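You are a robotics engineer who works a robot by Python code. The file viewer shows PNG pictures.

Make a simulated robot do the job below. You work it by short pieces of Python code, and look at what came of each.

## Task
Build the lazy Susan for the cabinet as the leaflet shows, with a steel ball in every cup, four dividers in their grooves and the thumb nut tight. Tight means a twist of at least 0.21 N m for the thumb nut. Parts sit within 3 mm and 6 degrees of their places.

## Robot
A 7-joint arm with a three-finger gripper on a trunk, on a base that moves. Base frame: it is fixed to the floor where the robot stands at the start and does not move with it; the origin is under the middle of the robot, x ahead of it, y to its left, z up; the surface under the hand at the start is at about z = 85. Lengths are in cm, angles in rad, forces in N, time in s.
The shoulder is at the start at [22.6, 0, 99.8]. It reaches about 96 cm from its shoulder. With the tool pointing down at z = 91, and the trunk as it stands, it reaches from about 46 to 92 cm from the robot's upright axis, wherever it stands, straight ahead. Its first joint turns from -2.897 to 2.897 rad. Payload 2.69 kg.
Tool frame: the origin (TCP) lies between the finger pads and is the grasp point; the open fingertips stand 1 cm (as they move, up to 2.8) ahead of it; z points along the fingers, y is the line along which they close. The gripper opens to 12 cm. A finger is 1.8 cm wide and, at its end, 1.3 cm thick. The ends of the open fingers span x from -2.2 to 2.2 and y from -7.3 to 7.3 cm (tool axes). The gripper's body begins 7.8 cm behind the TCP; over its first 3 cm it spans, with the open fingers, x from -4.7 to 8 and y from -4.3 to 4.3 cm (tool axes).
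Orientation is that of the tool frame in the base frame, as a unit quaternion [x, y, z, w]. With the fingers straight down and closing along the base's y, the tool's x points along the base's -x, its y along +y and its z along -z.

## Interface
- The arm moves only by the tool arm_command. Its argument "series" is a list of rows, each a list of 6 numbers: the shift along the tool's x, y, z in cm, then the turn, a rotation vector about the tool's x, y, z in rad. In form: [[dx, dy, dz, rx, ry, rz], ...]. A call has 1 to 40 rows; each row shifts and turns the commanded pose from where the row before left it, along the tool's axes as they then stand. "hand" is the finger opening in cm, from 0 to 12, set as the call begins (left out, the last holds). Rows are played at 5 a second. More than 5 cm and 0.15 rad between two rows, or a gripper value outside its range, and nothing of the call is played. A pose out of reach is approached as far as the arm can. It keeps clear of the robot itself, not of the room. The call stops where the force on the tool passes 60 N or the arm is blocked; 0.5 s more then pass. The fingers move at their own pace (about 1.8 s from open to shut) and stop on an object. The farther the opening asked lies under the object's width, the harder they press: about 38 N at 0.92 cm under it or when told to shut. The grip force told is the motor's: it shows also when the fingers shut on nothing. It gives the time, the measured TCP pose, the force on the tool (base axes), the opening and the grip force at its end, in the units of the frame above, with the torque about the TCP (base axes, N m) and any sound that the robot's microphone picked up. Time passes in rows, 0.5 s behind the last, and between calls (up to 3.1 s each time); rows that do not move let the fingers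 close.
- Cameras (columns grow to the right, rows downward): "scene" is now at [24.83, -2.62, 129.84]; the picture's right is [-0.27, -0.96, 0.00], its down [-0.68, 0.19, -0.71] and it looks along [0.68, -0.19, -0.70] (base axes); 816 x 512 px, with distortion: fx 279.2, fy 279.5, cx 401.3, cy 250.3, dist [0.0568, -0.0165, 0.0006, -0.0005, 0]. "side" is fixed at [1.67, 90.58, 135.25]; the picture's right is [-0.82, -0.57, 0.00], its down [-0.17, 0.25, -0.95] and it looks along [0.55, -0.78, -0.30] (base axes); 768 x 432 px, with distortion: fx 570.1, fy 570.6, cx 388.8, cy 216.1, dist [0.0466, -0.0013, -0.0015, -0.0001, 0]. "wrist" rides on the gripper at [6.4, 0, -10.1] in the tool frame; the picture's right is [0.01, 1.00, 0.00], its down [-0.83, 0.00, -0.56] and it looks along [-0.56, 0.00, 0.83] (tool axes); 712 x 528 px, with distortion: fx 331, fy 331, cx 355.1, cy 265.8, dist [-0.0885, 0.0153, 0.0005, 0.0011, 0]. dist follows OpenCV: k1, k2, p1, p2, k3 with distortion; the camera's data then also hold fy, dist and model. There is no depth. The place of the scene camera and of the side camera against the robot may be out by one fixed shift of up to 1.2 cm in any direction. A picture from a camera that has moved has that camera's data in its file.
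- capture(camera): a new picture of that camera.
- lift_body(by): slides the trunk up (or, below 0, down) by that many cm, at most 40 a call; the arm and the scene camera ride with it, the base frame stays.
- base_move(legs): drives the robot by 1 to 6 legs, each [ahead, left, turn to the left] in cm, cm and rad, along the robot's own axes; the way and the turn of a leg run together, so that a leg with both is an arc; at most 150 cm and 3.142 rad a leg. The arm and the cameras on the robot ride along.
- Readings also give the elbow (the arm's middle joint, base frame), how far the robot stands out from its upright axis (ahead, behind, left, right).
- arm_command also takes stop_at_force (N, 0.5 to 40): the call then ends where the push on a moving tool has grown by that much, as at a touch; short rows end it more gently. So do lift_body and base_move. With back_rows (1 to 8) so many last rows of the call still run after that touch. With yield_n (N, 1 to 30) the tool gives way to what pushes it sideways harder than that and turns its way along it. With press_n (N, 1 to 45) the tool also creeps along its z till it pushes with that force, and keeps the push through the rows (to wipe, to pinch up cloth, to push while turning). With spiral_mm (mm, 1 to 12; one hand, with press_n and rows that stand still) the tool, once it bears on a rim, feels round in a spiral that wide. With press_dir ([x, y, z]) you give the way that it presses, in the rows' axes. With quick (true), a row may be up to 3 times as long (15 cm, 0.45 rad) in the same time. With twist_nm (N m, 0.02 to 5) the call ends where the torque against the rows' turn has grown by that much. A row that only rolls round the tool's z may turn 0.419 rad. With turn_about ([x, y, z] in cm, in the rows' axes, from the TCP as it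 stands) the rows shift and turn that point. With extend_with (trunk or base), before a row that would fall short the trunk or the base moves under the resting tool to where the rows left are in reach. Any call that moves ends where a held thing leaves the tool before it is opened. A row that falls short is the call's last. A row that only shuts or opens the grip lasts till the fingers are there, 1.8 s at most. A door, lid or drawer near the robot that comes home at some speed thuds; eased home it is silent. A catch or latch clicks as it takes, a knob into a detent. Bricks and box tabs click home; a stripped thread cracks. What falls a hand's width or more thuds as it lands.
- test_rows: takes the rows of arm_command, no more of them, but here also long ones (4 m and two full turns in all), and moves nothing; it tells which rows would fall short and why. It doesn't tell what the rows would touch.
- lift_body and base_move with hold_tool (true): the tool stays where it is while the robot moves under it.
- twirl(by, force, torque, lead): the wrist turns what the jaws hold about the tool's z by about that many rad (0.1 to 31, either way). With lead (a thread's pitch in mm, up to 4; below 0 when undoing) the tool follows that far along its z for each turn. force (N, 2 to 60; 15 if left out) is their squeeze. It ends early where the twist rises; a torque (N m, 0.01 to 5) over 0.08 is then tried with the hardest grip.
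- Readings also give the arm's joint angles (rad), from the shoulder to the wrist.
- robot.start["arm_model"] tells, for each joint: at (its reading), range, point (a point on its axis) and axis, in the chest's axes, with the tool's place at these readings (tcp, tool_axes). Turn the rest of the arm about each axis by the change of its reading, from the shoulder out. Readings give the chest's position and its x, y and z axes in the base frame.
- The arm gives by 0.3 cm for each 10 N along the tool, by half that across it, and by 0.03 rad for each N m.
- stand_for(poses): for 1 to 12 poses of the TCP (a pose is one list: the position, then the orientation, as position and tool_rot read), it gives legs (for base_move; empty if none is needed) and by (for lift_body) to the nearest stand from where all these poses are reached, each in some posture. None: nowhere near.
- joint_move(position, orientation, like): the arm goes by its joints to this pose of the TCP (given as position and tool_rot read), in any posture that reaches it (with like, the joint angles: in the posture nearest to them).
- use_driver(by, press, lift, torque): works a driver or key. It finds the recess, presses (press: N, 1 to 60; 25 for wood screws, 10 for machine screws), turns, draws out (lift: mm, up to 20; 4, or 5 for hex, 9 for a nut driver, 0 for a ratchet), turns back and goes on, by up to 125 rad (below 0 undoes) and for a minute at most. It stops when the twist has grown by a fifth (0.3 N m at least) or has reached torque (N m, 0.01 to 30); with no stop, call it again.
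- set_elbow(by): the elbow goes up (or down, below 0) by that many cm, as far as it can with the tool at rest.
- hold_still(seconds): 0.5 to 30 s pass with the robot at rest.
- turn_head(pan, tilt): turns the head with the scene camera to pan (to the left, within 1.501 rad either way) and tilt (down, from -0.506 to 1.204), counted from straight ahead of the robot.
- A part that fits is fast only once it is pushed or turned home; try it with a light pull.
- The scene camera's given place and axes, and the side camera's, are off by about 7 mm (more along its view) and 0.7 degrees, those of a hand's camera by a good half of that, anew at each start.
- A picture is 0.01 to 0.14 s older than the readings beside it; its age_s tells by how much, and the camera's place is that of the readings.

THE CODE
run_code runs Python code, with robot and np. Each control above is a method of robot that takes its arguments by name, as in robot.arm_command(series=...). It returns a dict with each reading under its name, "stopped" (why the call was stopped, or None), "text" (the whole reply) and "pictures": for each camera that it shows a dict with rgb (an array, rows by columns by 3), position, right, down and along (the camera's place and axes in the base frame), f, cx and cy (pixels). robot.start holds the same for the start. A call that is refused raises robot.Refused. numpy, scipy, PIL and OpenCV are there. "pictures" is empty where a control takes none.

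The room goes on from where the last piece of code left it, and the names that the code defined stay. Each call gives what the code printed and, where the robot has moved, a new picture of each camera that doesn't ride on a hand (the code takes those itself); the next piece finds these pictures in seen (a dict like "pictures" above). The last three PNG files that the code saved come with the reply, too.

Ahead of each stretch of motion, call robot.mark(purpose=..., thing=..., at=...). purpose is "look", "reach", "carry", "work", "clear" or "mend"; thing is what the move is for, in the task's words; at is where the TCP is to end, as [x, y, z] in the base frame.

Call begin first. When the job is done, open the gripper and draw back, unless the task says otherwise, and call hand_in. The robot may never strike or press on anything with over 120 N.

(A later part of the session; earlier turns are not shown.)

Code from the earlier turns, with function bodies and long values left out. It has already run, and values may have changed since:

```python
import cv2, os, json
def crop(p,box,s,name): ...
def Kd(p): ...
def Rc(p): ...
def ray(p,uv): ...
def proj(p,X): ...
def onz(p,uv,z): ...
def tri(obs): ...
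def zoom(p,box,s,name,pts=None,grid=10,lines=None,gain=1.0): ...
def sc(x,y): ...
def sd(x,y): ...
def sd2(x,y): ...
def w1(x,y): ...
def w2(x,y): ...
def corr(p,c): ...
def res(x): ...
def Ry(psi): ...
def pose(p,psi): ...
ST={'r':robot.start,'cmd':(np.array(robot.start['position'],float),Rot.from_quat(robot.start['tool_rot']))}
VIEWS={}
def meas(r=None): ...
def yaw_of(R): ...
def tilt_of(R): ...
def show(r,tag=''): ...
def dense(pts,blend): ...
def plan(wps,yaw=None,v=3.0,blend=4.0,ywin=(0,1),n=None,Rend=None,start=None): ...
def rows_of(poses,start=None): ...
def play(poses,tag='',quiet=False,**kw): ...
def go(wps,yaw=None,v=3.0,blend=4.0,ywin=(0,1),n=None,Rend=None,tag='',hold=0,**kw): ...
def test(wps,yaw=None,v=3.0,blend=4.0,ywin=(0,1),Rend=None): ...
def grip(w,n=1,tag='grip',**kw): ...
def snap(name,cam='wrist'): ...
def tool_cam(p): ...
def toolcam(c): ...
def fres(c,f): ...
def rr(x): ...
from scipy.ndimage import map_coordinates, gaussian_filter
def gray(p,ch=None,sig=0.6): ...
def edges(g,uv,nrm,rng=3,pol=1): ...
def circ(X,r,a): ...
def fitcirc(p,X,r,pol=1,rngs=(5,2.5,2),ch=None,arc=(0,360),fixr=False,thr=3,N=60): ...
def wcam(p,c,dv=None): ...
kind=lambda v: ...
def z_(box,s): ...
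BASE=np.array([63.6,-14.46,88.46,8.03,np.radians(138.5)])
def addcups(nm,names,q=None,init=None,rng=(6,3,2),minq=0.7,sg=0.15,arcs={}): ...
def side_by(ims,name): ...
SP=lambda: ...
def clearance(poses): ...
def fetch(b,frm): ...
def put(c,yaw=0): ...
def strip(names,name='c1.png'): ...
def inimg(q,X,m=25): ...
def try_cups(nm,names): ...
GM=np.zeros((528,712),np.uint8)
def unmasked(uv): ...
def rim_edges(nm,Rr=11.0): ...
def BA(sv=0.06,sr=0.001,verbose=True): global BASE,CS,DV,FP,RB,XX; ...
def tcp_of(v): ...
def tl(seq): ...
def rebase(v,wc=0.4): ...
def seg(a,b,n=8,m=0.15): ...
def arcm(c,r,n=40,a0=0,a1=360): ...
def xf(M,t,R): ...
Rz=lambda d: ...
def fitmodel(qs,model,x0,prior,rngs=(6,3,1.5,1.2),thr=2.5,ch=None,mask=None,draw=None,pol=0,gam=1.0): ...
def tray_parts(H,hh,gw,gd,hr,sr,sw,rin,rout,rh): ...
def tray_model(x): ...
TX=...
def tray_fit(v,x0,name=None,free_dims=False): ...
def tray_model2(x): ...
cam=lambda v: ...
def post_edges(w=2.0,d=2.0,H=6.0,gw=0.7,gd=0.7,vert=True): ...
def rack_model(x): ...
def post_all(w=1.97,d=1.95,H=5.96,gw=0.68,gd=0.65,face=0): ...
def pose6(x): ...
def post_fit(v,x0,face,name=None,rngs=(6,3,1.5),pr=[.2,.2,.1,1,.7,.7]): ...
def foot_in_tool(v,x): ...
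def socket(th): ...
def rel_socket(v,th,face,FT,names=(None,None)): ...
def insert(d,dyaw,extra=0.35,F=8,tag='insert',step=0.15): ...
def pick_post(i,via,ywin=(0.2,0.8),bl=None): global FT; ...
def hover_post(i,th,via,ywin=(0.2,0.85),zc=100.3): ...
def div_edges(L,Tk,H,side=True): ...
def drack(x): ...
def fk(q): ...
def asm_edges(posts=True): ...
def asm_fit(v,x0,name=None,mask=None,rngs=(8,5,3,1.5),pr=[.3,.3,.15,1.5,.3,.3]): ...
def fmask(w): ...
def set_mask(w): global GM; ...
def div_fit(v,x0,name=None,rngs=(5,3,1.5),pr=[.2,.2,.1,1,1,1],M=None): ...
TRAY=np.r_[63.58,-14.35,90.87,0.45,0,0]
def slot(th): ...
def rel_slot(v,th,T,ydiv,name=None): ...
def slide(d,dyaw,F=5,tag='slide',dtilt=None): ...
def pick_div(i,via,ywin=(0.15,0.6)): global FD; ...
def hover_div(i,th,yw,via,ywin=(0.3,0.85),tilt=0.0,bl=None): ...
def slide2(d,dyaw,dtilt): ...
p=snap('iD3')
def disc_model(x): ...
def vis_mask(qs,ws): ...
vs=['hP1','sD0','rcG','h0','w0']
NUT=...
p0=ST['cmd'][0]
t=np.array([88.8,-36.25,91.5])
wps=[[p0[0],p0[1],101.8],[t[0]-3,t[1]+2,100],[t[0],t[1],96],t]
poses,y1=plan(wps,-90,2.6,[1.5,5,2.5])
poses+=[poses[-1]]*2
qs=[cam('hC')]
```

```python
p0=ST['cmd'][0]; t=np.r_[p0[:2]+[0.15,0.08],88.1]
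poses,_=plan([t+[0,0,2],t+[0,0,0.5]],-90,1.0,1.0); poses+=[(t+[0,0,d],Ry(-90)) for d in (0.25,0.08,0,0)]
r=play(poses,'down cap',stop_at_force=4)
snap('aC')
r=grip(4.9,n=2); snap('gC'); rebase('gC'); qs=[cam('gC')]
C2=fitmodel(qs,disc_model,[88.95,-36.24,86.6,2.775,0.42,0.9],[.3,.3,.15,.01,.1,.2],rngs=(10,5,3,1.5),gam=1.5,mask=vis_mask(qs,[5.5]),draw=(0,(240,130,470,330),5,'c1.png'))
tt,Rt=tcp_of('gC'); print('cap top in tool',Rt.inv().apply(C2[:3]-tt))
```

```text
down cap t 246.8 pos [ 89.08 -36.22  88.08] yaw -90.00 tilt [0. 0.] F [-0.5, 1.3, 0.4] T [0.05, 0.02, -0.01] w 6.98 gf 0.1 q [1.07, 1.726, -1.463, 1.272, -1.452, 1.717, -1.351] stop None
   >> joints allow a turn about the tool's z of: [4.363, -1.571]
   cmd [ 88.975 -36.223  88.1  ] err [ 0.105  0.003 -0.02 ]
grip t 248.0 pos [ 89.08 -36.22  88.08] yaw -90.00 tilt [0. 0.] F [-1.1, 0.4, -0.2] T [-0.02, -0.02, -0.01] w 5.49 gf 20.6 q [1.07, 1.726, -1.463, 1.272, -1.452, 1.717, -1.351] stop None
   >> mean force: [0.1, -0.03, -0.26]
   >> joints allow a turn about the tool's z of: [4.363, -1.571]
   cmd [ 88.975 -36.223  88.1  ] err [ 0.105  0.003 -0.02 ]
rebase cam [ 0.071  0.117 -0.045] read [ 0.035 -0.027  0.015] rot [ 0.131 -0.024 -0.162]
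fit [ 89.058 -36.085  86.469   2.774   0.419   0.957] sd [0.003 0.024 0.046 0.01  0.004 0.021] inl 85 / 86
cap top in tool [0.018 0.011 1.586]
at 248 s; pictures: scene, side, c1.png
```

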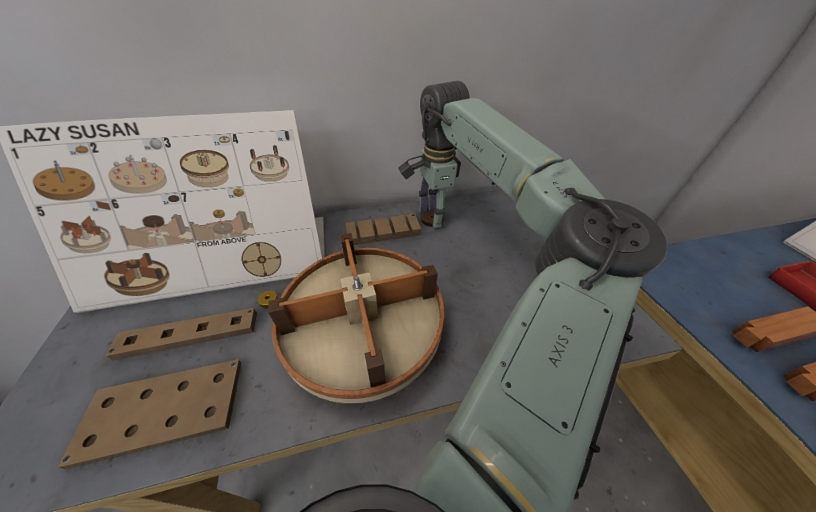

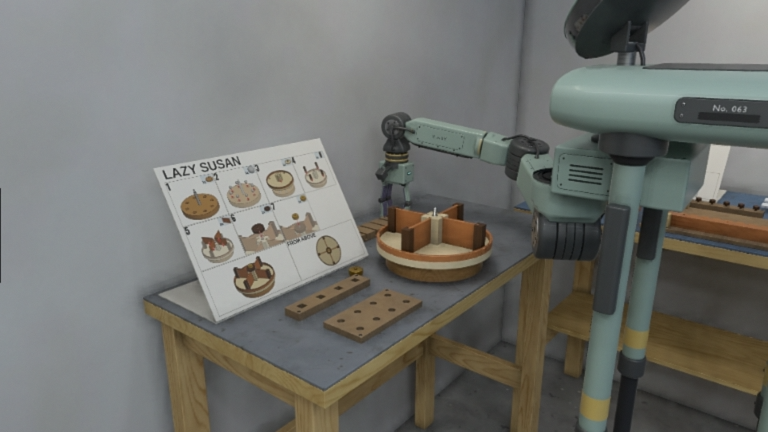

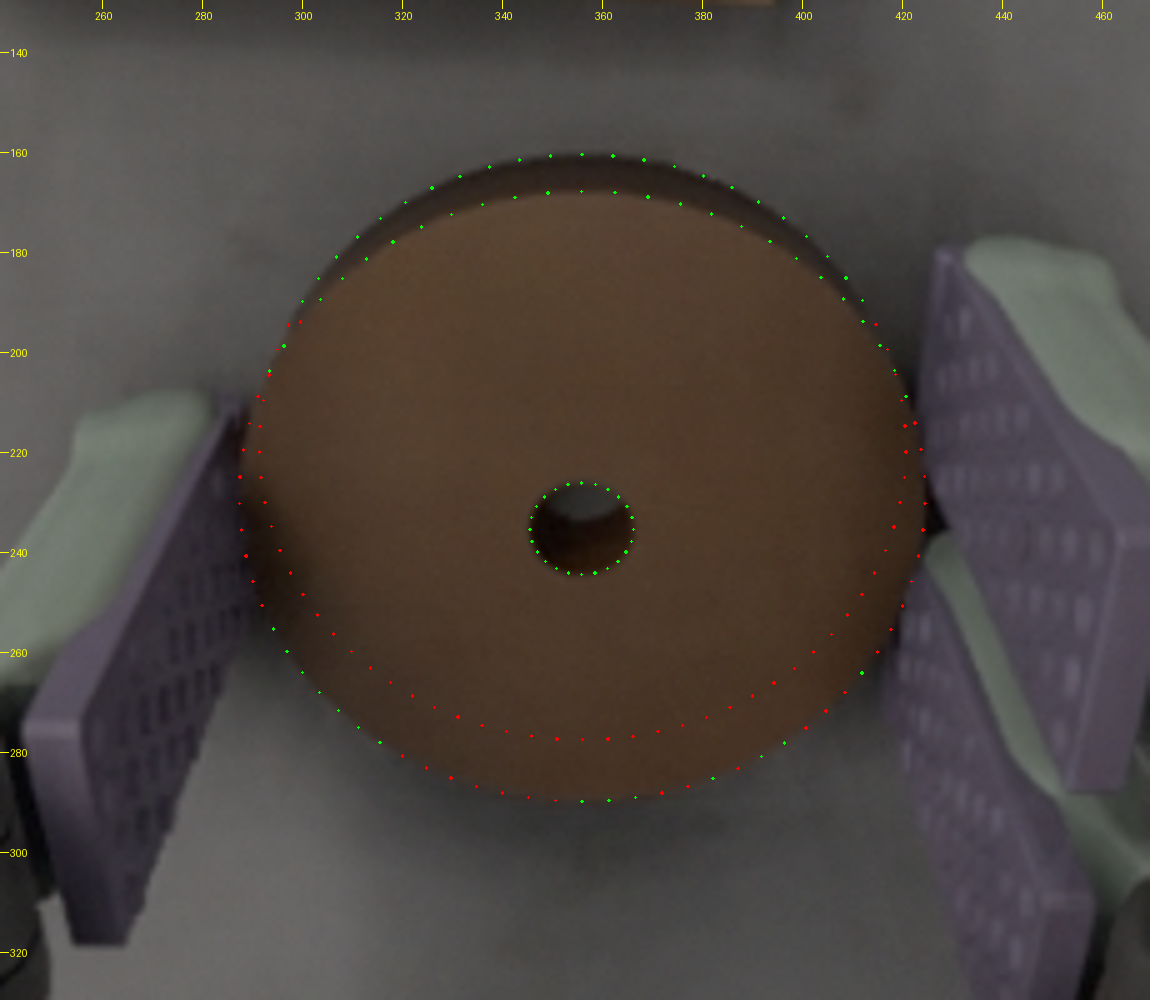

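```python
FC=np.array([0.07,0.01,1.48]); p0=ST['cmd'][0]
t=np.r_[TRAY[:2]+[0.03,0]-Ry(-90).apply(FC)[:2],101.6]
wps=[[p0[0],p0[1],97],[79,-27.5,103],[t[0],t[1],103.2],t]
poses,y1=plan(wps,-90,2.6,[4,4,1.5]); poses+=[poses[-1]]*3
print([(np.round(p,1).tolist()) for p,_ in poses[4:]]); print(robot.test_rows(series=rows_of(poses))['text'])
robot.mark(purpose='carry',thing='cap',at=[t[0],t[1],99.4])
r=play(poses,'cap over spindle'); snap('sC'); rebase('sC')
qs=[cam('sC')]; tt,Rt=tcp_of('sC')
C3=fitmodel(qs,disc_model,np.r_[tt+Rt.apply(FC),2.75,0.415,0.93],[.1,.1,.1,.003,.05,.05],rngs=(3,1.5),gam=1.5,mask=vis_mask(qs,[5.5]))
set_mask(5.5); cv2.circle(GM,(356,227),74,1,-1)
T=asm_fit('sC',TRAY,'c1.png'); Pt,Rr=pose6(T); print('axis at tip height',Pt+Rr.apply([0,0,7.9]),'vertical from hub top',Pt+Rr.apply([0,0,6]),'cap',C3[:3])
zoom(VIEWS['sC'],(280,130,430,300),6,'c2.png',gain=1.5)
```

```text
[[87.4, -34.8, 97.7], [85.7, -33.3, 99.0], [83.9, -31.8, 100.0], [82.2, -30.3, 101.1], [80.4, -28.7, 102.1], [78.5, -27.1, 102.7], [76.5, -25.4, 103.0], [74.6, -23.7, 103.1], [72.6, -22.1, 103.1], [70.6, -20.4, 103.1], [68.7, -18.8, 103.1], [66.7, -17.1, 103.2], [64.7, -15.4, 103.2], [63.6, -14.5, 102.2], [63.6, -14.4, 101.6], [63.6, -14.4, 101.6], [63.6, -14.4, 101.6], [63.6, -14.4, 101.6]]
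every row is in reach
cap over spindle t 252.5 pos [ 63.65 -14.48 101.58] yaw -90.16 tilt [-0.162  0.   ] F [-0.5, 0.7, 1.2] T [0.03, -0.02, 0.0] w 5.49 gf 20.7 q [1.386, 1.972, -0.976, 2.187, -0.89, 1.768, -0.574] stop None
   >> mean force: [-0.21, 0.4, 1.03]
   >> joints allow a turn about the tool's z of: [0.0, -2.618]
   cmd [ 63.55 -14.45 101.6 ] err [ 0.1  -0.03 -0.02]
rebase cam [-0.037  0.065  0.021] read [ 0.03  -0.06   0.015] rot [ 0.085  0.17  -0.149]
fit [ 63.52  -14.339 100.068   2.75    0.422   1.005] sd [0.004 0.01  0.017 0.003 0.006 0.023] inl 84 / 91
fit [ 63.568 -14.232  90.891   0.539   0.306   0.164] sd [0.006 0.007 0.008 0.05  0.05  0.081] inl 108 / 158
axis at tip height [ 63.591 -14.274  98.791] vertical from hub top [ 63.585 -14.264  96.891] cap [ 63.52  -14.339 100.068]
at 253 s; pictures: scene, side, c1.png, c2.png
```

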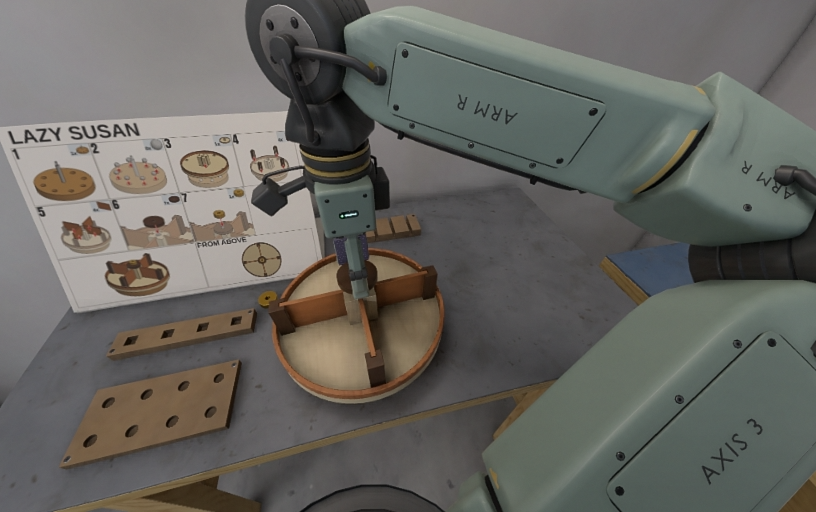

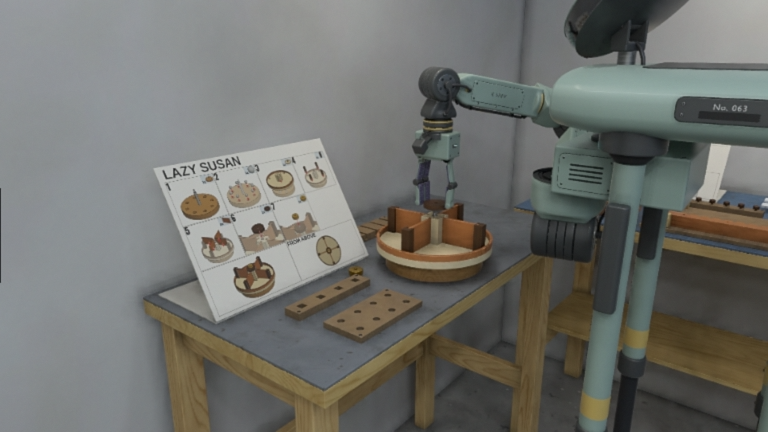

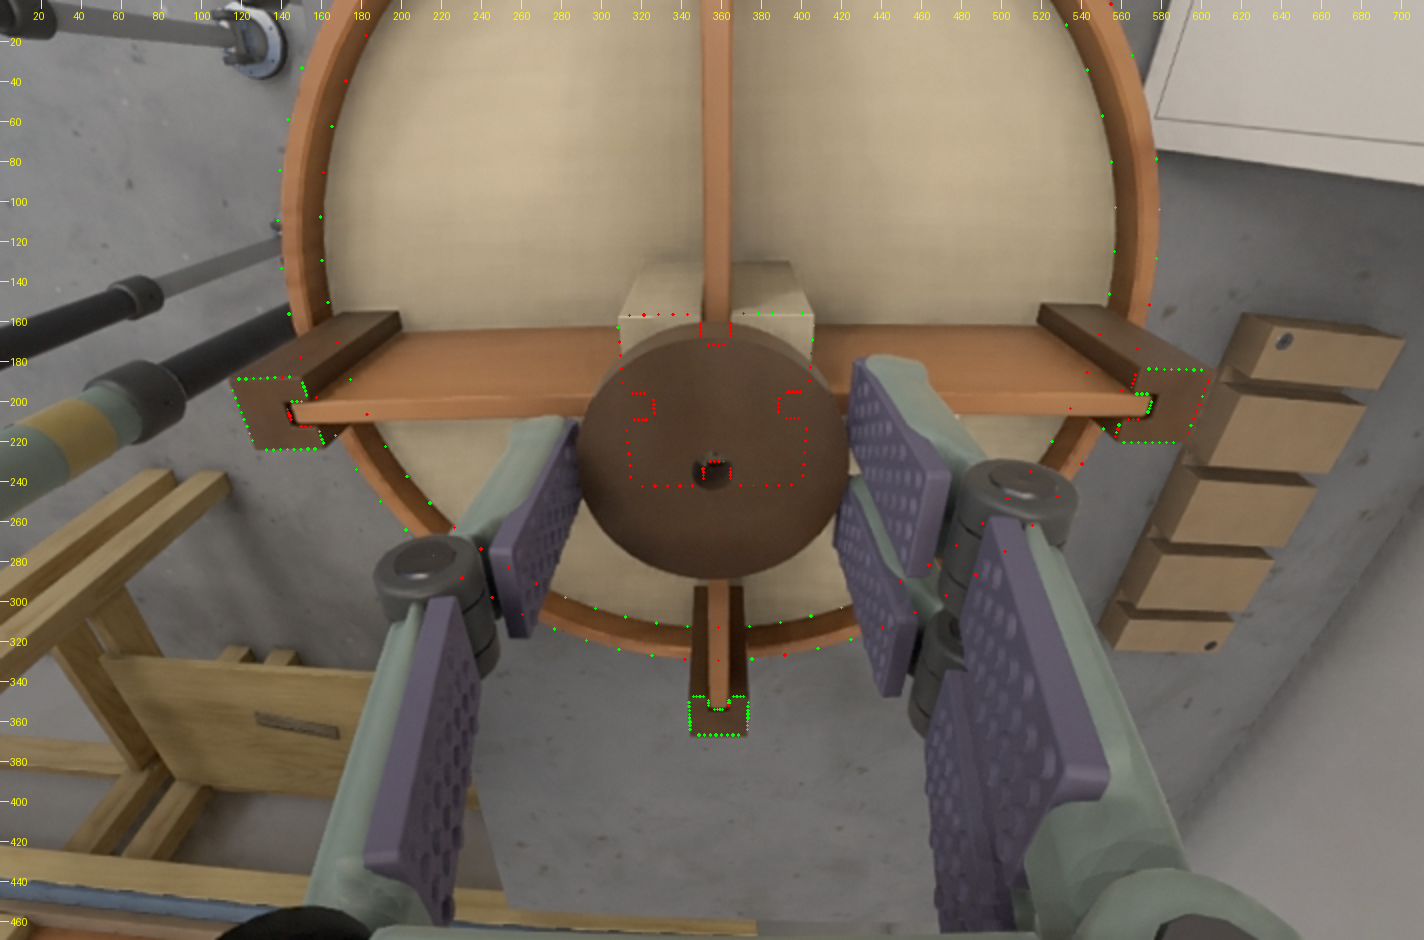

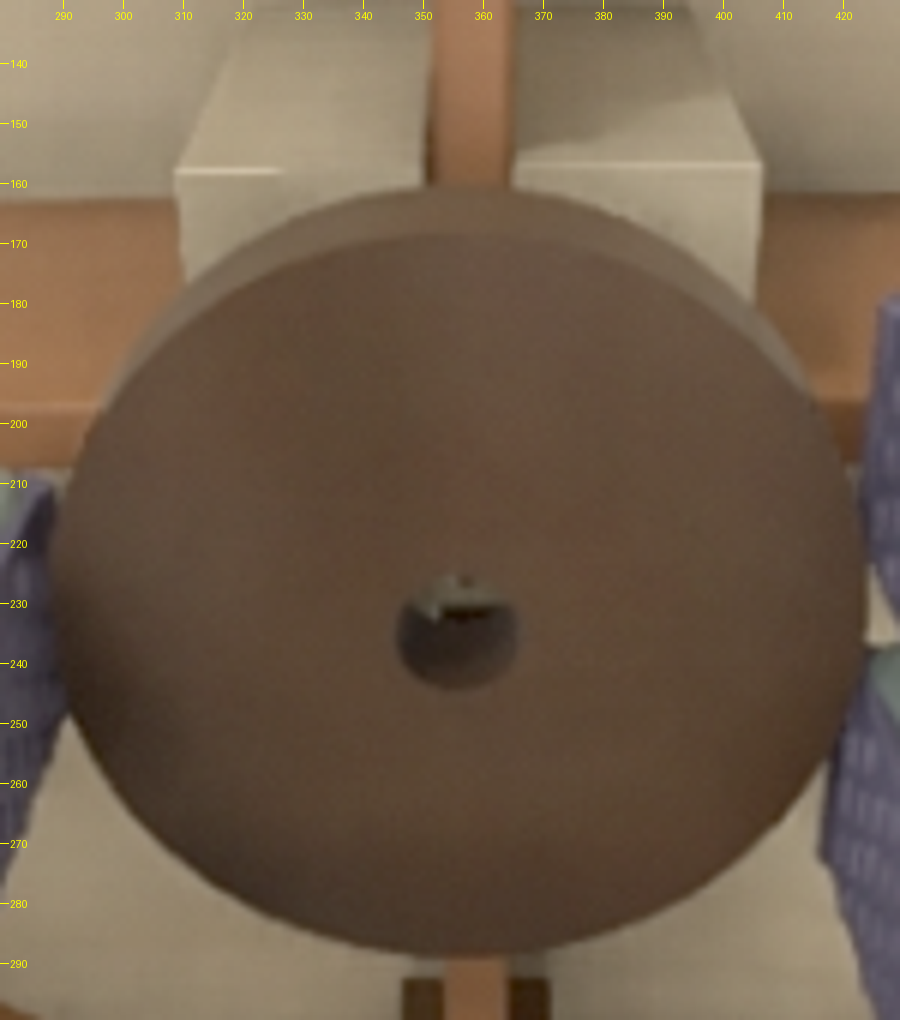

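```python
robot.mark(purpose='work',thing='cap',at=(ST['cmd'][0]+[0.06,0.07,-2.1]).tolist())
r=insert(np.array([0.06,0.065,-2.1]),0.0,extra=0.55,F=4,tag='cap down')
snap('iC'); zoom(VIEWS['iC'],(270,130,440,310),6,'c2.png',gain=1.5)
```

```text
cap down t 256.3 pos [ 63.58 -14.44  99.84] yaw -90.16 tilt [-0.081 -0.081] F [-0.5, 0.1, 0.9] T [0.01, 0.01, 0.03] w 5.49 gf 20.4 q [1.384, 1.953, -1.007, 2.224, -0.92, 1.74, -0.562] stop stopped in row 16: the force on the tool changed by as much as was asked; the commanded pose now lies on the row's line, as far along as the tool got
   >> joints allow a turn about the tool's z of: [0.175, -2.618]
   >> stopped in row 16: the force on the tool changed by as much as was asked; the commanded pose now lies on the row's line, as far along as the tool got
   cmd [ 63.58 -14.44  99.84] err [0. 0. 0.]
  left to seat 0.3641491342411598
at 256 s; pictures: scene, side, c2.png
```

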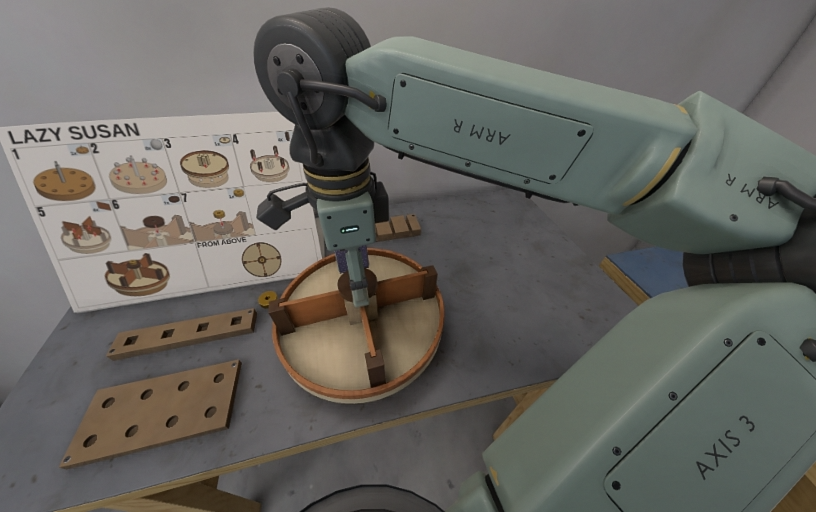

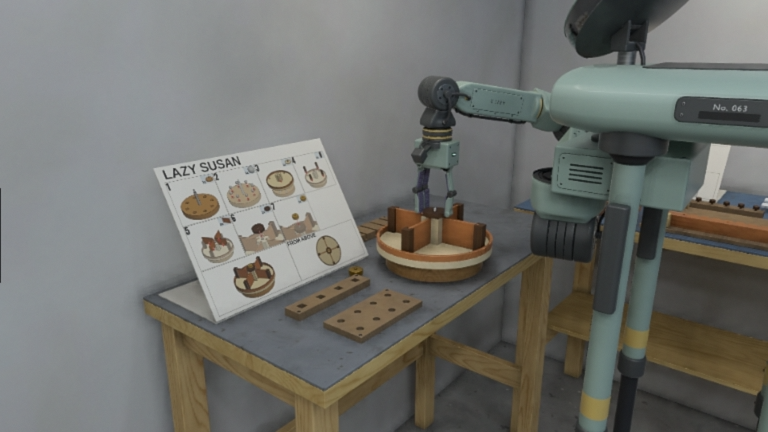

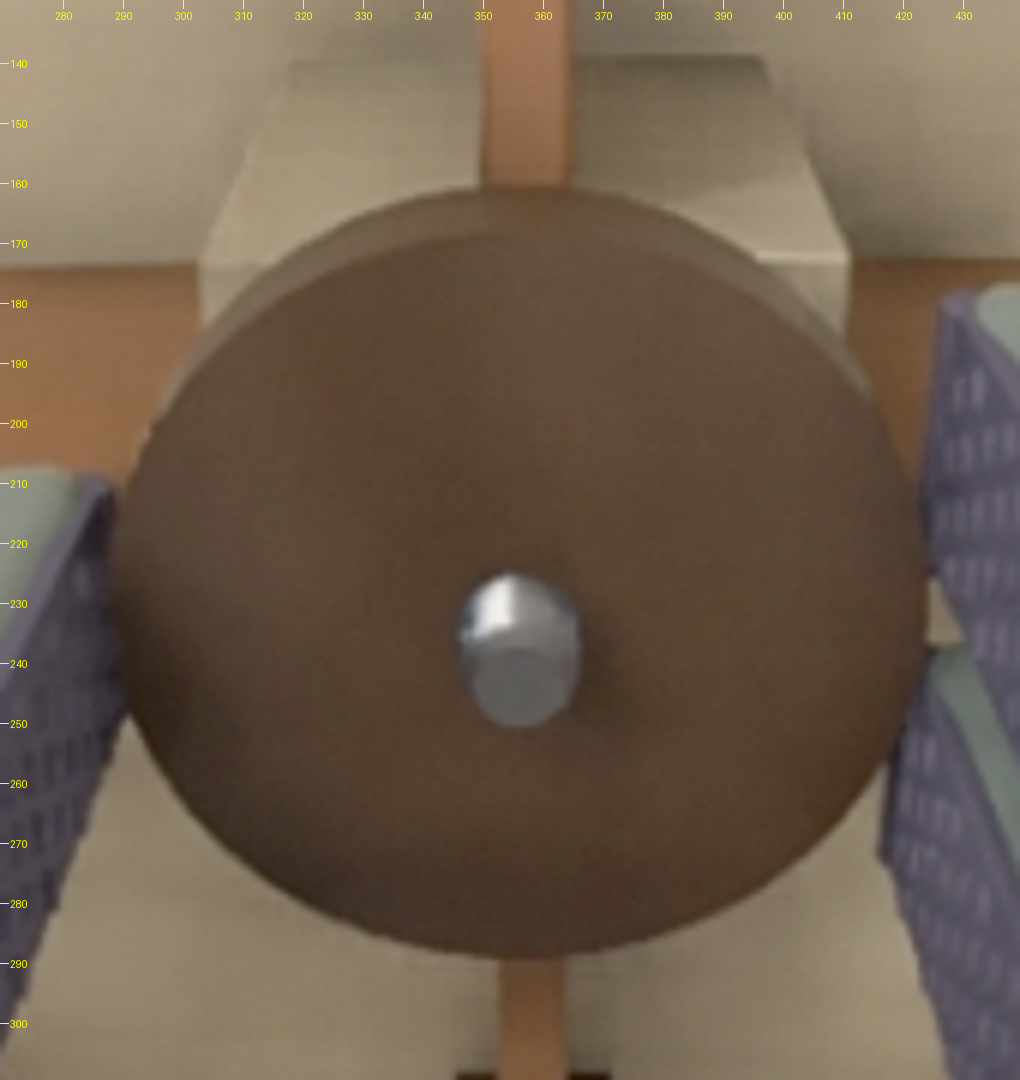

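```python
qs=[cam('iC')]; tt,Rt=tcp_of('iC')
C4=fitmodel(qs,disc_model,np.r_[tt+Rt.apply(FC),2.75,0.415,1.0],[.1,.1,.1,.003,.003,.05],rngs=(3,1.5),gam=1.5,mask=vis_mask(qs,[5.5]))
set_mask(5.5); cv2.circle(GM,(356,227),74,1,-1)
T=asm_fit('iC',TRAY); Pt,Rr=pose6(T); print('hub top',Pt+Rr.apply([0,0,TX[4]]),'cap top',C4[:3],'cap bottom',C4[2]-C4[5],'tcp',tt)
# shoulder and tip against the hub top, from views before the cap went on
for v,box,nm in [('rT',(320,255,390,345),'c1.png'),('bm',(105,110,170,160),'c2.png')]:
    set_mask(VIEWS[v]['w']); q=cam(v); Tv=fitmodel([q],lambda x:xf(tray_parts(*TX[4:])[0],*pose6(x)),np.r_[63.6,-14.4,90.87,0.2,0,0],[.3,.3,.15,1,.01,.01],rngs=(8,5,3,1.5))
    zoom(q,box,11,nm,gain=1.3,lines=[proj(q,circ(Tv[:3]+[0,0,TX[4]+z],rr_,np.linspace(0,6.3,40))) for z,rr_ in [(0,.75),(0.2,.63),(2.0,.3)]])
zoom(robot.capture(camera='side')['pictures']['side'],(410,190,460,235),20,'c3.png',gain=1.3)
```

```text
fit [ 63.485 -14.267  98.389   2.75    0.414   0.988] sd [0.004 0.009 0.017 0.003 0.003 0.02 ] inl 80 / 88
fit [ 63.536 -14.325  91.033   0.607  -0.07   -0.48 ] sd [0.007 0.007 0.006 0.067 0.055 0.098] inl 73 / 134
hub top [ 63.486 -14.318  96.992] cap top [ 63.485 -14.267  98.389] cap bottom 97.40103987183673 tcp [ 63.474 -14.317  99.924]
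fit [ 63.56  -14.495  90.883   0.199  -0.001  -0.   ] sd [0.003 0.009 0.01  0.084 0.01  0.01 ] inl 66 / 83
fit [ 63.551 -14.087  90.601   0.461  -0.     -0.   ] sd [0.015 0.015 0.034 0.111 0.01  0.01 ] inl 70 / 70
at 256 s; pictures: c1.png, c2.png, c3.png
```

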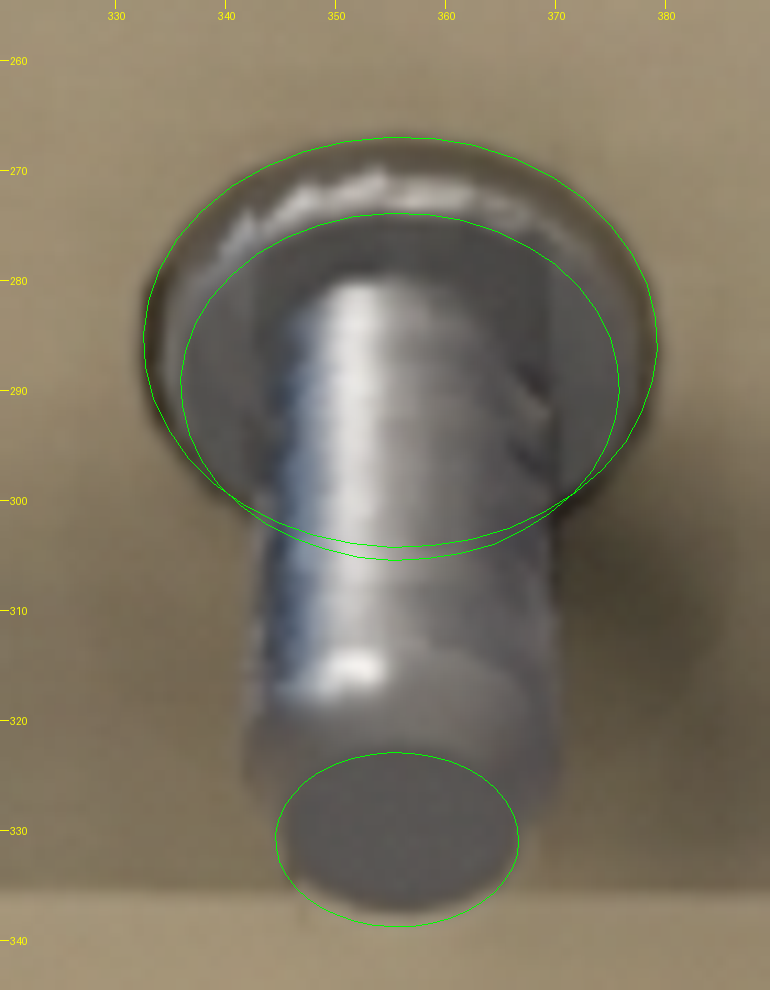

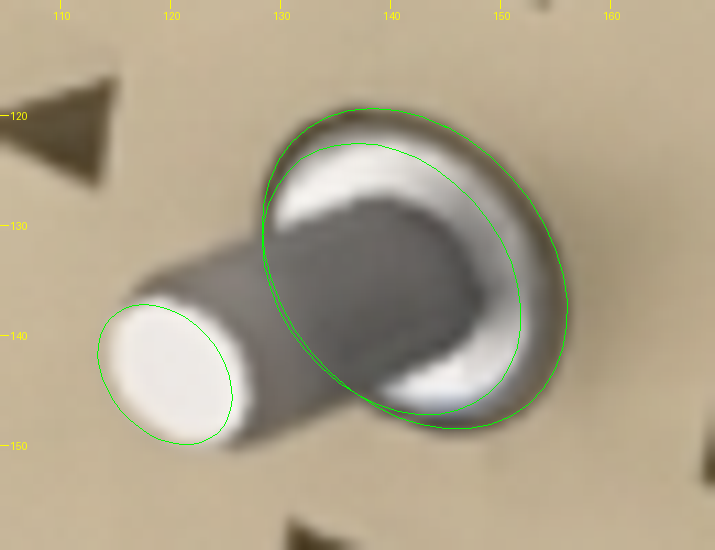

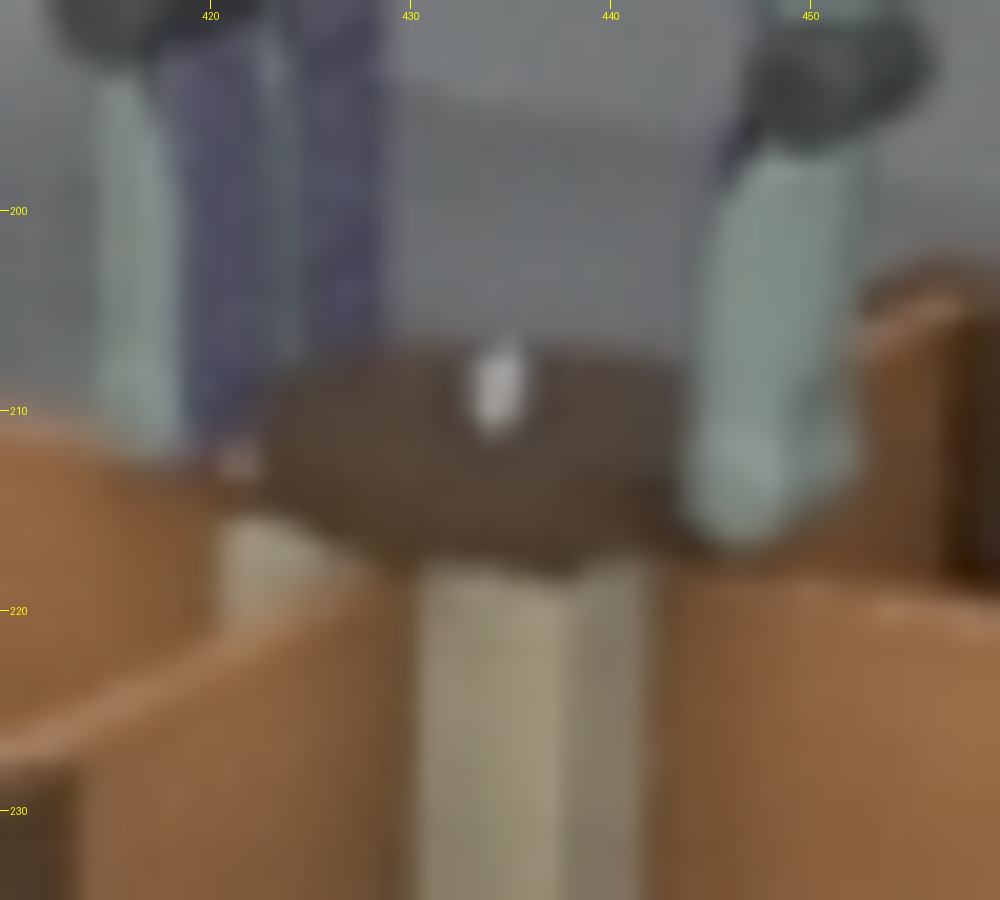

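```python
robot.mark(purpose='clear',thing='cap',at=ST['cmd'][0].tolist())
r=grip(6.6,n=1); snap('rC'); rebase('rC',0.3)
zoom(VIEWS['rC'],(270,130,440,310),6,'c1.png',gain=1.5)
print(robot.test_rows(series=[[0,0,0,0,0,0.3]]*12)['text'])
print(robot.test_rows(series=[[0,0,0,0,0,0.14]]*25)['text'])
print(robot.test_rows(series=[[0,0,0,0,0,-0.3]]*8+[[0,0,0,0,0,0.3]]*19)['text'])
# thread pitch from the close picture of the bare spindle
q=cam('rcB'); g=gray(q,sig=0.5); zz=np.arange(97.25,98.45,0.004)
for ang in (130,150,170):
    Q=np.c_[BASE[0]+0.37*np.cos(np.radians(ang))+0*zz,BASE[1]+0.37*np.sin(np.radians(ang))+0*zz,zz]; uv=proj(q,Q); s_=map_coordinates(g,[uv[:,1],uv[:,0]],order=3,mode='nearest'); s_-=gaussian_filter(s_,30)
    ps=np.arange(0.08,0.2,0.001); print(ang,'pitch',ps[np.argmax([abs(np.sum(s_*np.exp(2j*np.pi*zz/p_))) for p_ in ps])])
```

```text
grip t 256.8 pos [ 63.57 -14.44  99.84] yaw -90.16 tilt [ 0.486 -0.163] F [-0.3, -0.5, 0.2] T [0.03, -0.02, 0.01] w 6.64 gf 0.0 q [1.386, 1.953, -1.004, 2.229, -0.925, 1.737, -0.56] stop None
   >> mean force: [-0.13, -0.28, 0.17]
   >> joints allow a turn about the tool's z of: [0.175, -2.618]
   cmd [ 63.606 -14.38   99.875] err [-0.036 -0.06  -0.035]
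rebase cam [-0.207 -0.057 -0.088] read [-0.106 -0.09   0.   ] rot [-0.148 -0.247 -0.018]
every row is in reach
every row is in reach
every row is in reach
130 pitch 0.12500000000000006
150 pitch 0.11800000000000004
170 pitch 0.1730000000000001
at 257 s; pictures: scene, side, c1.png
```

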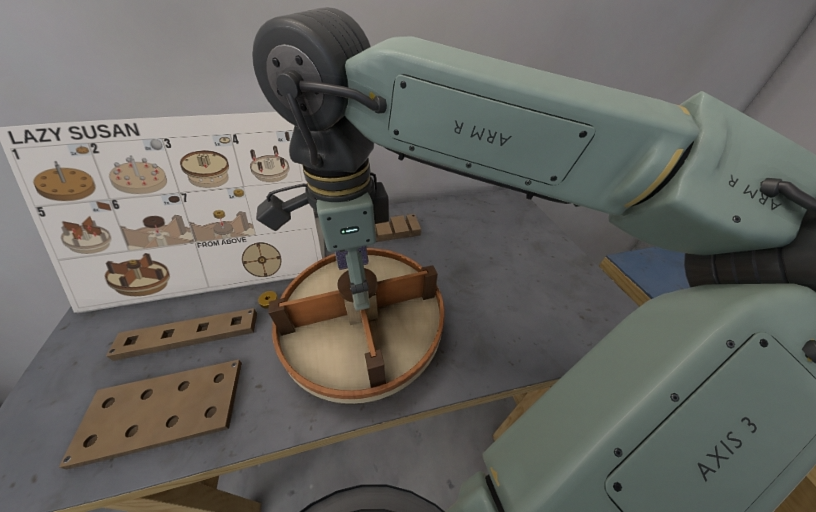

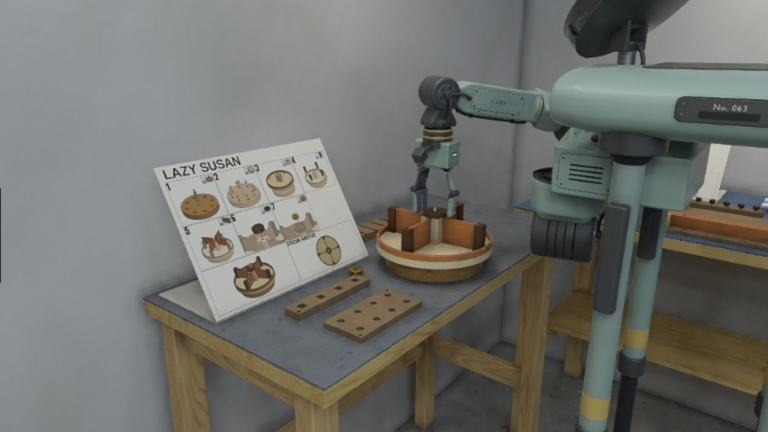

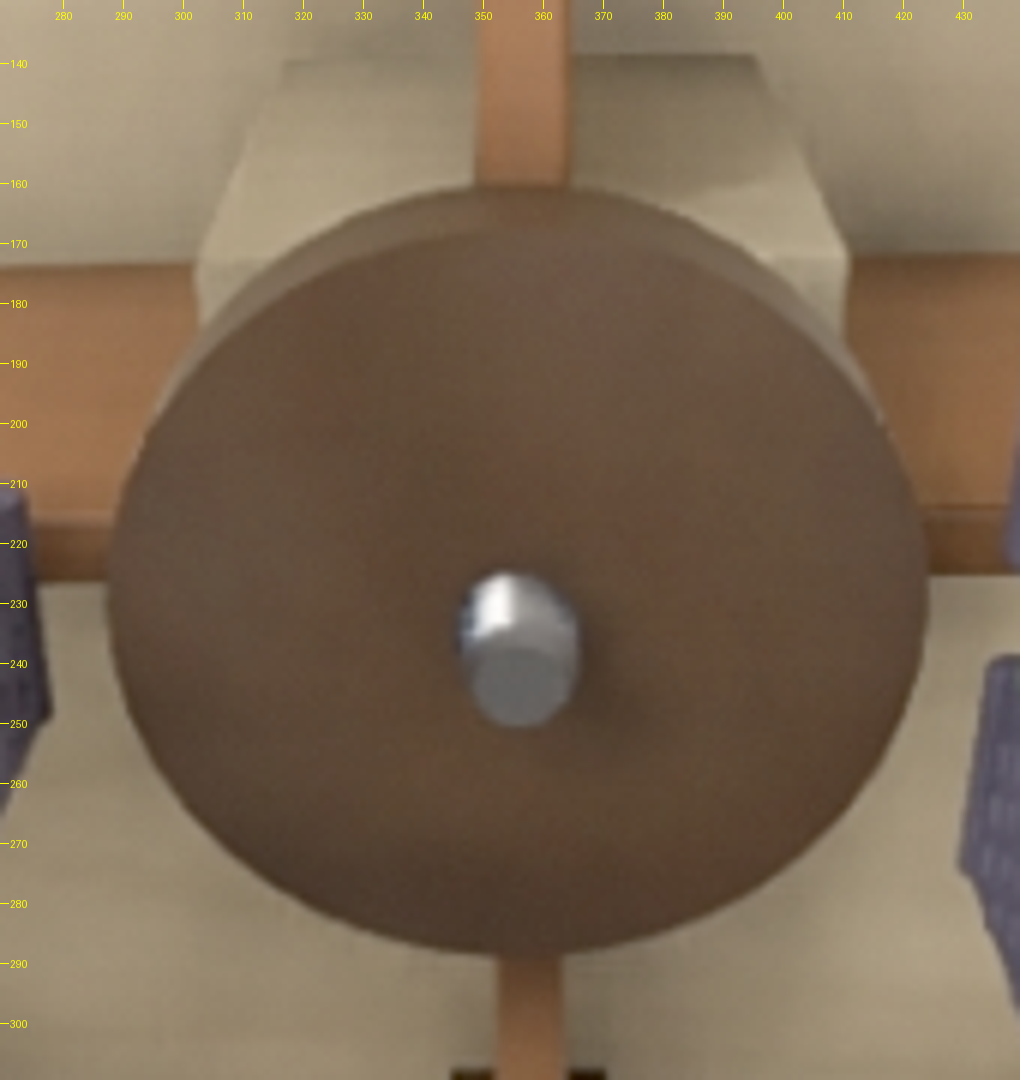

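```python
p0=ST['cmd'][0]; t=np.array([NUT[0],NUT[1],91.5])
robot.mark(purpose='reach',thing='thumb nut',at=[NUT[0],NUT[1],88.15])
wps=[[p0[0],p0[1],102.6],[t[0],t[1],101.8],t]
poses,y1=plan(wps,-90,2.4,[1.2,3]); poses+=[poses[-1]]*2
print([(np.round(p,1).tolist()) for p,_ in poses]); print(robot.test_rows(series=rows_of(poses))['text'])
r=play(poses[:len(poses)],'over nut',hand=6.0); ST['yaw']=y1
snap('hN'); rebase('hN')
def nut_model(x):
    c=x[:3]; a=np.radians(x[6]+30*np.arange(13)); V=circ(c,x[3],a)
    top=np.concatenate([seg(V[i],V[i+1],6,.2) for i in range(12)]); bot=top-np.r_[0,0,x[5],0,0,0]
    return np.r_[top,arcm(c,x[4],24),bot]
qs=[cam('hN')]
N0=fitmodel(qs,disc_model,[NUT[0],NUT[1],86.95,1.57,0.4,1.15],[.3,.3,.02,.1,.1,.1],rngs=(8,4,2),mask=vis_mask(qs,[6.0]))
zoom(VIEWS['hN'],(300,150,410,260),9,'c1.png',gain=1.2)
```

```text
[[63.5, -14.4, 100.4], [63.6, -14.3, 102.1], [64.8, -12.5, 102.5], [66.0, -10.5, 102.4], [67.3, -8.5, 102.3], [68.6, -6.6, 102.2], [69.8, -4.6, 102.1], [71.1, -2.6, 102.0], [72.3, -0.6, 101.9], [73.4, 1.0, 100.7], [73.7, 1.4, 98.5], [73.7, 1.4, 96.1], [73.7, 1.4, 93.8], [73.7, 1.4, 92.1], [73.7, 1.4, 91.5], [73.7, 1.4, 91.5], [73.7, 1.4, 91.5]]
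every row is in reach
over nut t 260.3 pos [73.76  1.52 91.34] yaw -89.68 tilt [-0.081  0.081] F [0.2, -0.2, -0.5] T [0.0, 0.02, -0.01] w 6.05 gf 0.0 q [0.763, 1.88, -1.356, 2.007, -1.199, 1.627, -0.29] stop None
   >> mean force: [0.25, 0.05, -0.41]
   >> joints allow a turn about the tool's z of: [3.316, -2.793]
   cmd [73.662  1.398 91.5  ] err [ 0.098  0.122 -0.16 ]
rebase cam [-0.132  0.144 -0.028] read [ 0.028  0.092 -0.125] rot [0.069 0.142 0.232]
fit [73.61   1.483 86.95   1.561  0.441  0.009] sd [0.004 0.01  0.02  0.005 0.005 0.03 ] inl 77 / 121
at 260 s; pictures: scene, side, c1.png
```

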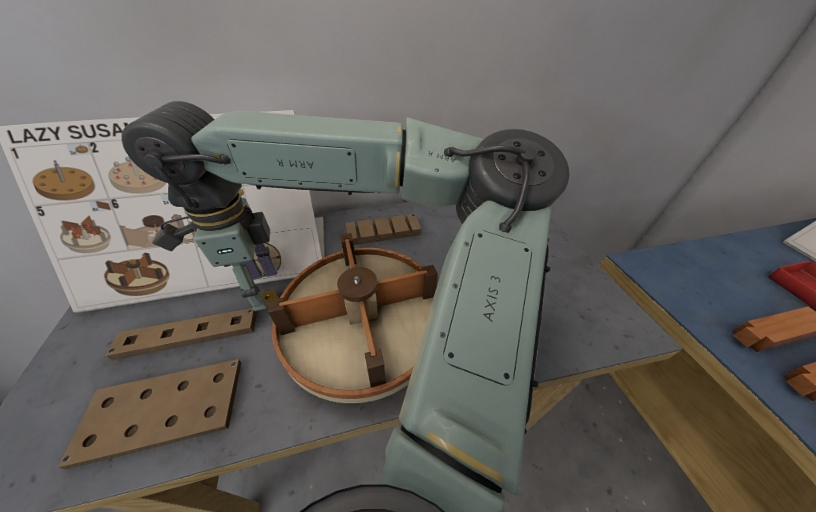

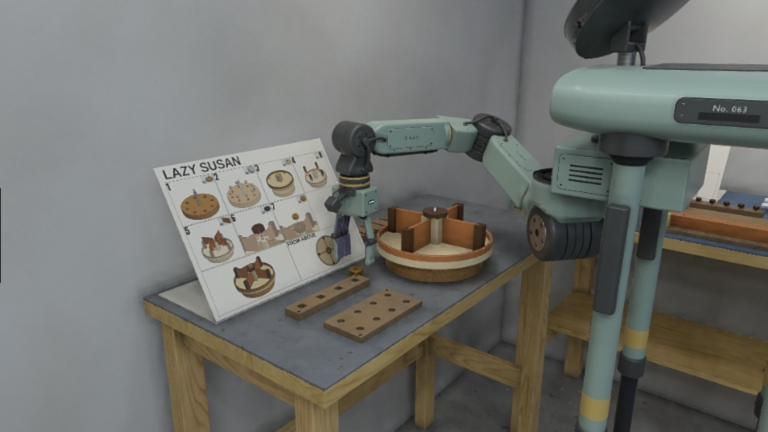

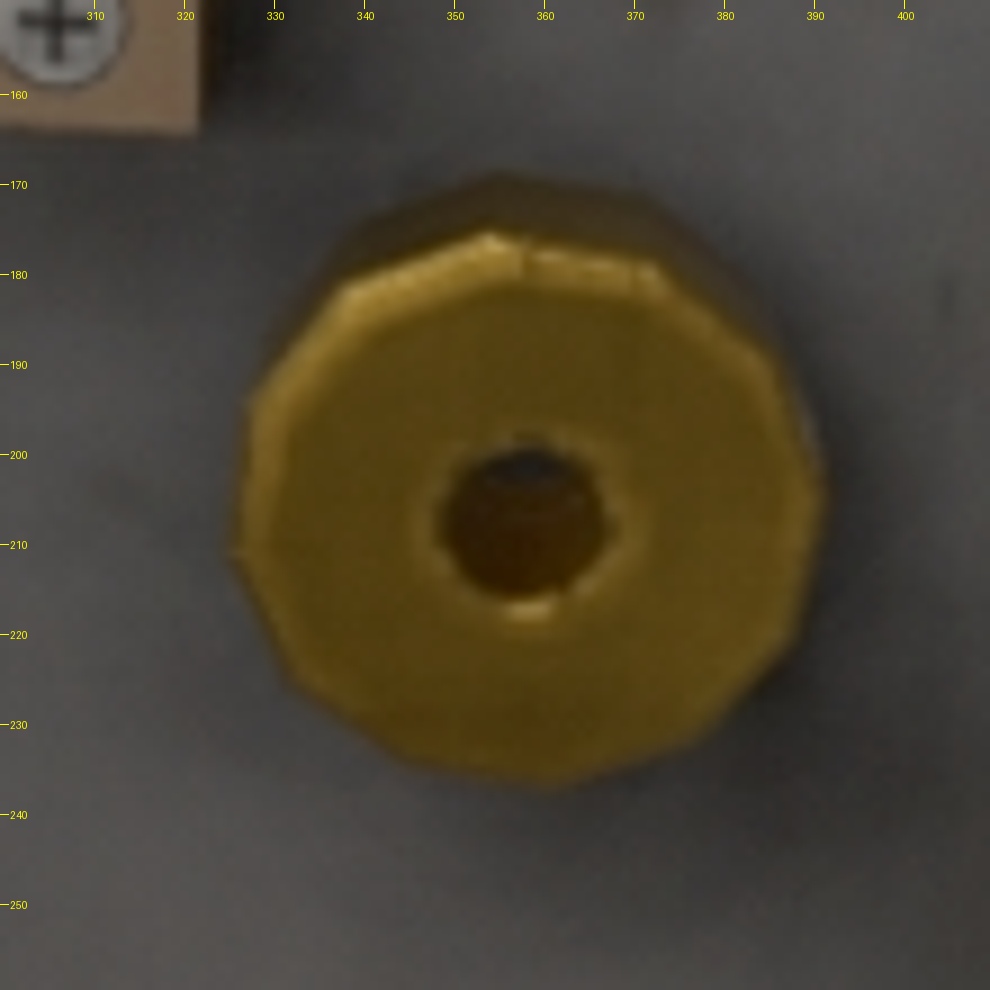

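```python
p0=ST['cmd'][0]; t=np.r_[p0[:2]+[0.08,-0.06],88.26]
poses,y1=plan([t+[0,0,2],t+[0,0,0.5]],-98.7,0.8,1.0); poses+=[(t+[0,0,d],Ry(-98.7)) for d in (0.25,0.08,0,0)]
r=play(poses,'down nut',hand=4.3,stop_at_force=4); ST['yaw']=y1
snap('aN')
r=grip(2.4,n=2); snap('gN'); rebase('gN'); qs=[cam('gN')]
tt,Rt=tcp_of('gN')
def nut_fit(v,x0,name=None,pr=[.15,.15,.1,.01,.05,.05,6]):
    qs=[cam(v)]
    x=fitmodel(qs,nut_model,x0,pr,rngs=(5,3,1.5),ch=[.6,.6,-1],mask=vis_mask(qs,[VIEWS[v]['w']]),draw=(0,(295,175,415,295),8,name) if name else None)
    tt,Rt=tcp_of(v); print('nut top in tool',Rt.inv().apply(x[:3]-tt)); return x
N1=nut_fit('gN',np.r_[tt[:2],tt[2]-1.4,1.62,0.42,1.15,6.3],'c1.png')
```

```text
down nut t 262.6 pos [73.74  1.36 88.34] yaw -98.67 tilt [-0.174 -0.149] F [1.0, -0.6, 0.1] T [0.0, -0.01, 0.0] w 4.32 gf 0.1 q [0.764, 1.866, -1.426, 2.037, -1.241, 1.566, -0.127] stop None
   >> joints allow a turn about the tool's z of: [3.142, -2.967]
   cmd [73.706  1.411 88.26 ] err [ 0.034 -0.051  0.08 ]
grip t 263.8 pos [73.74  1.36 88.33] yaw -98.67 tilt [-0.174 -0.149] F [0.2, 0.8, 0.1] T [-0.01, -0.01, 0.02] w 3.06 gf 22.0 q [0.764, 1.866, -1.426, 2.037, -1.241, 1.566, -0.127] stop None
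   >> mean force: [-0.06, -0.05, 0.03]
   >> joints allow a turn about the tool's z of: [3.142, -2.967]
   cmd [73.706  1.411 88.26 ] err [ 0.034 -0.051  0.07 ]
rebase cam [-0.036  0.056  0.094] read [-0.036 -0.081  0.105] rot [-0.094  0.234 -0.005]
fit [73.654  1.426 86.946  1.619  0.424  1.106  7.544] sd [0.009 0.033 0.061 0.008 0.011 0.026 1.068] inl 72 / 88
nut top in tool [-0.039 -0.004  1.409]
at 264 s; pictures: scene, side, c1.png
```

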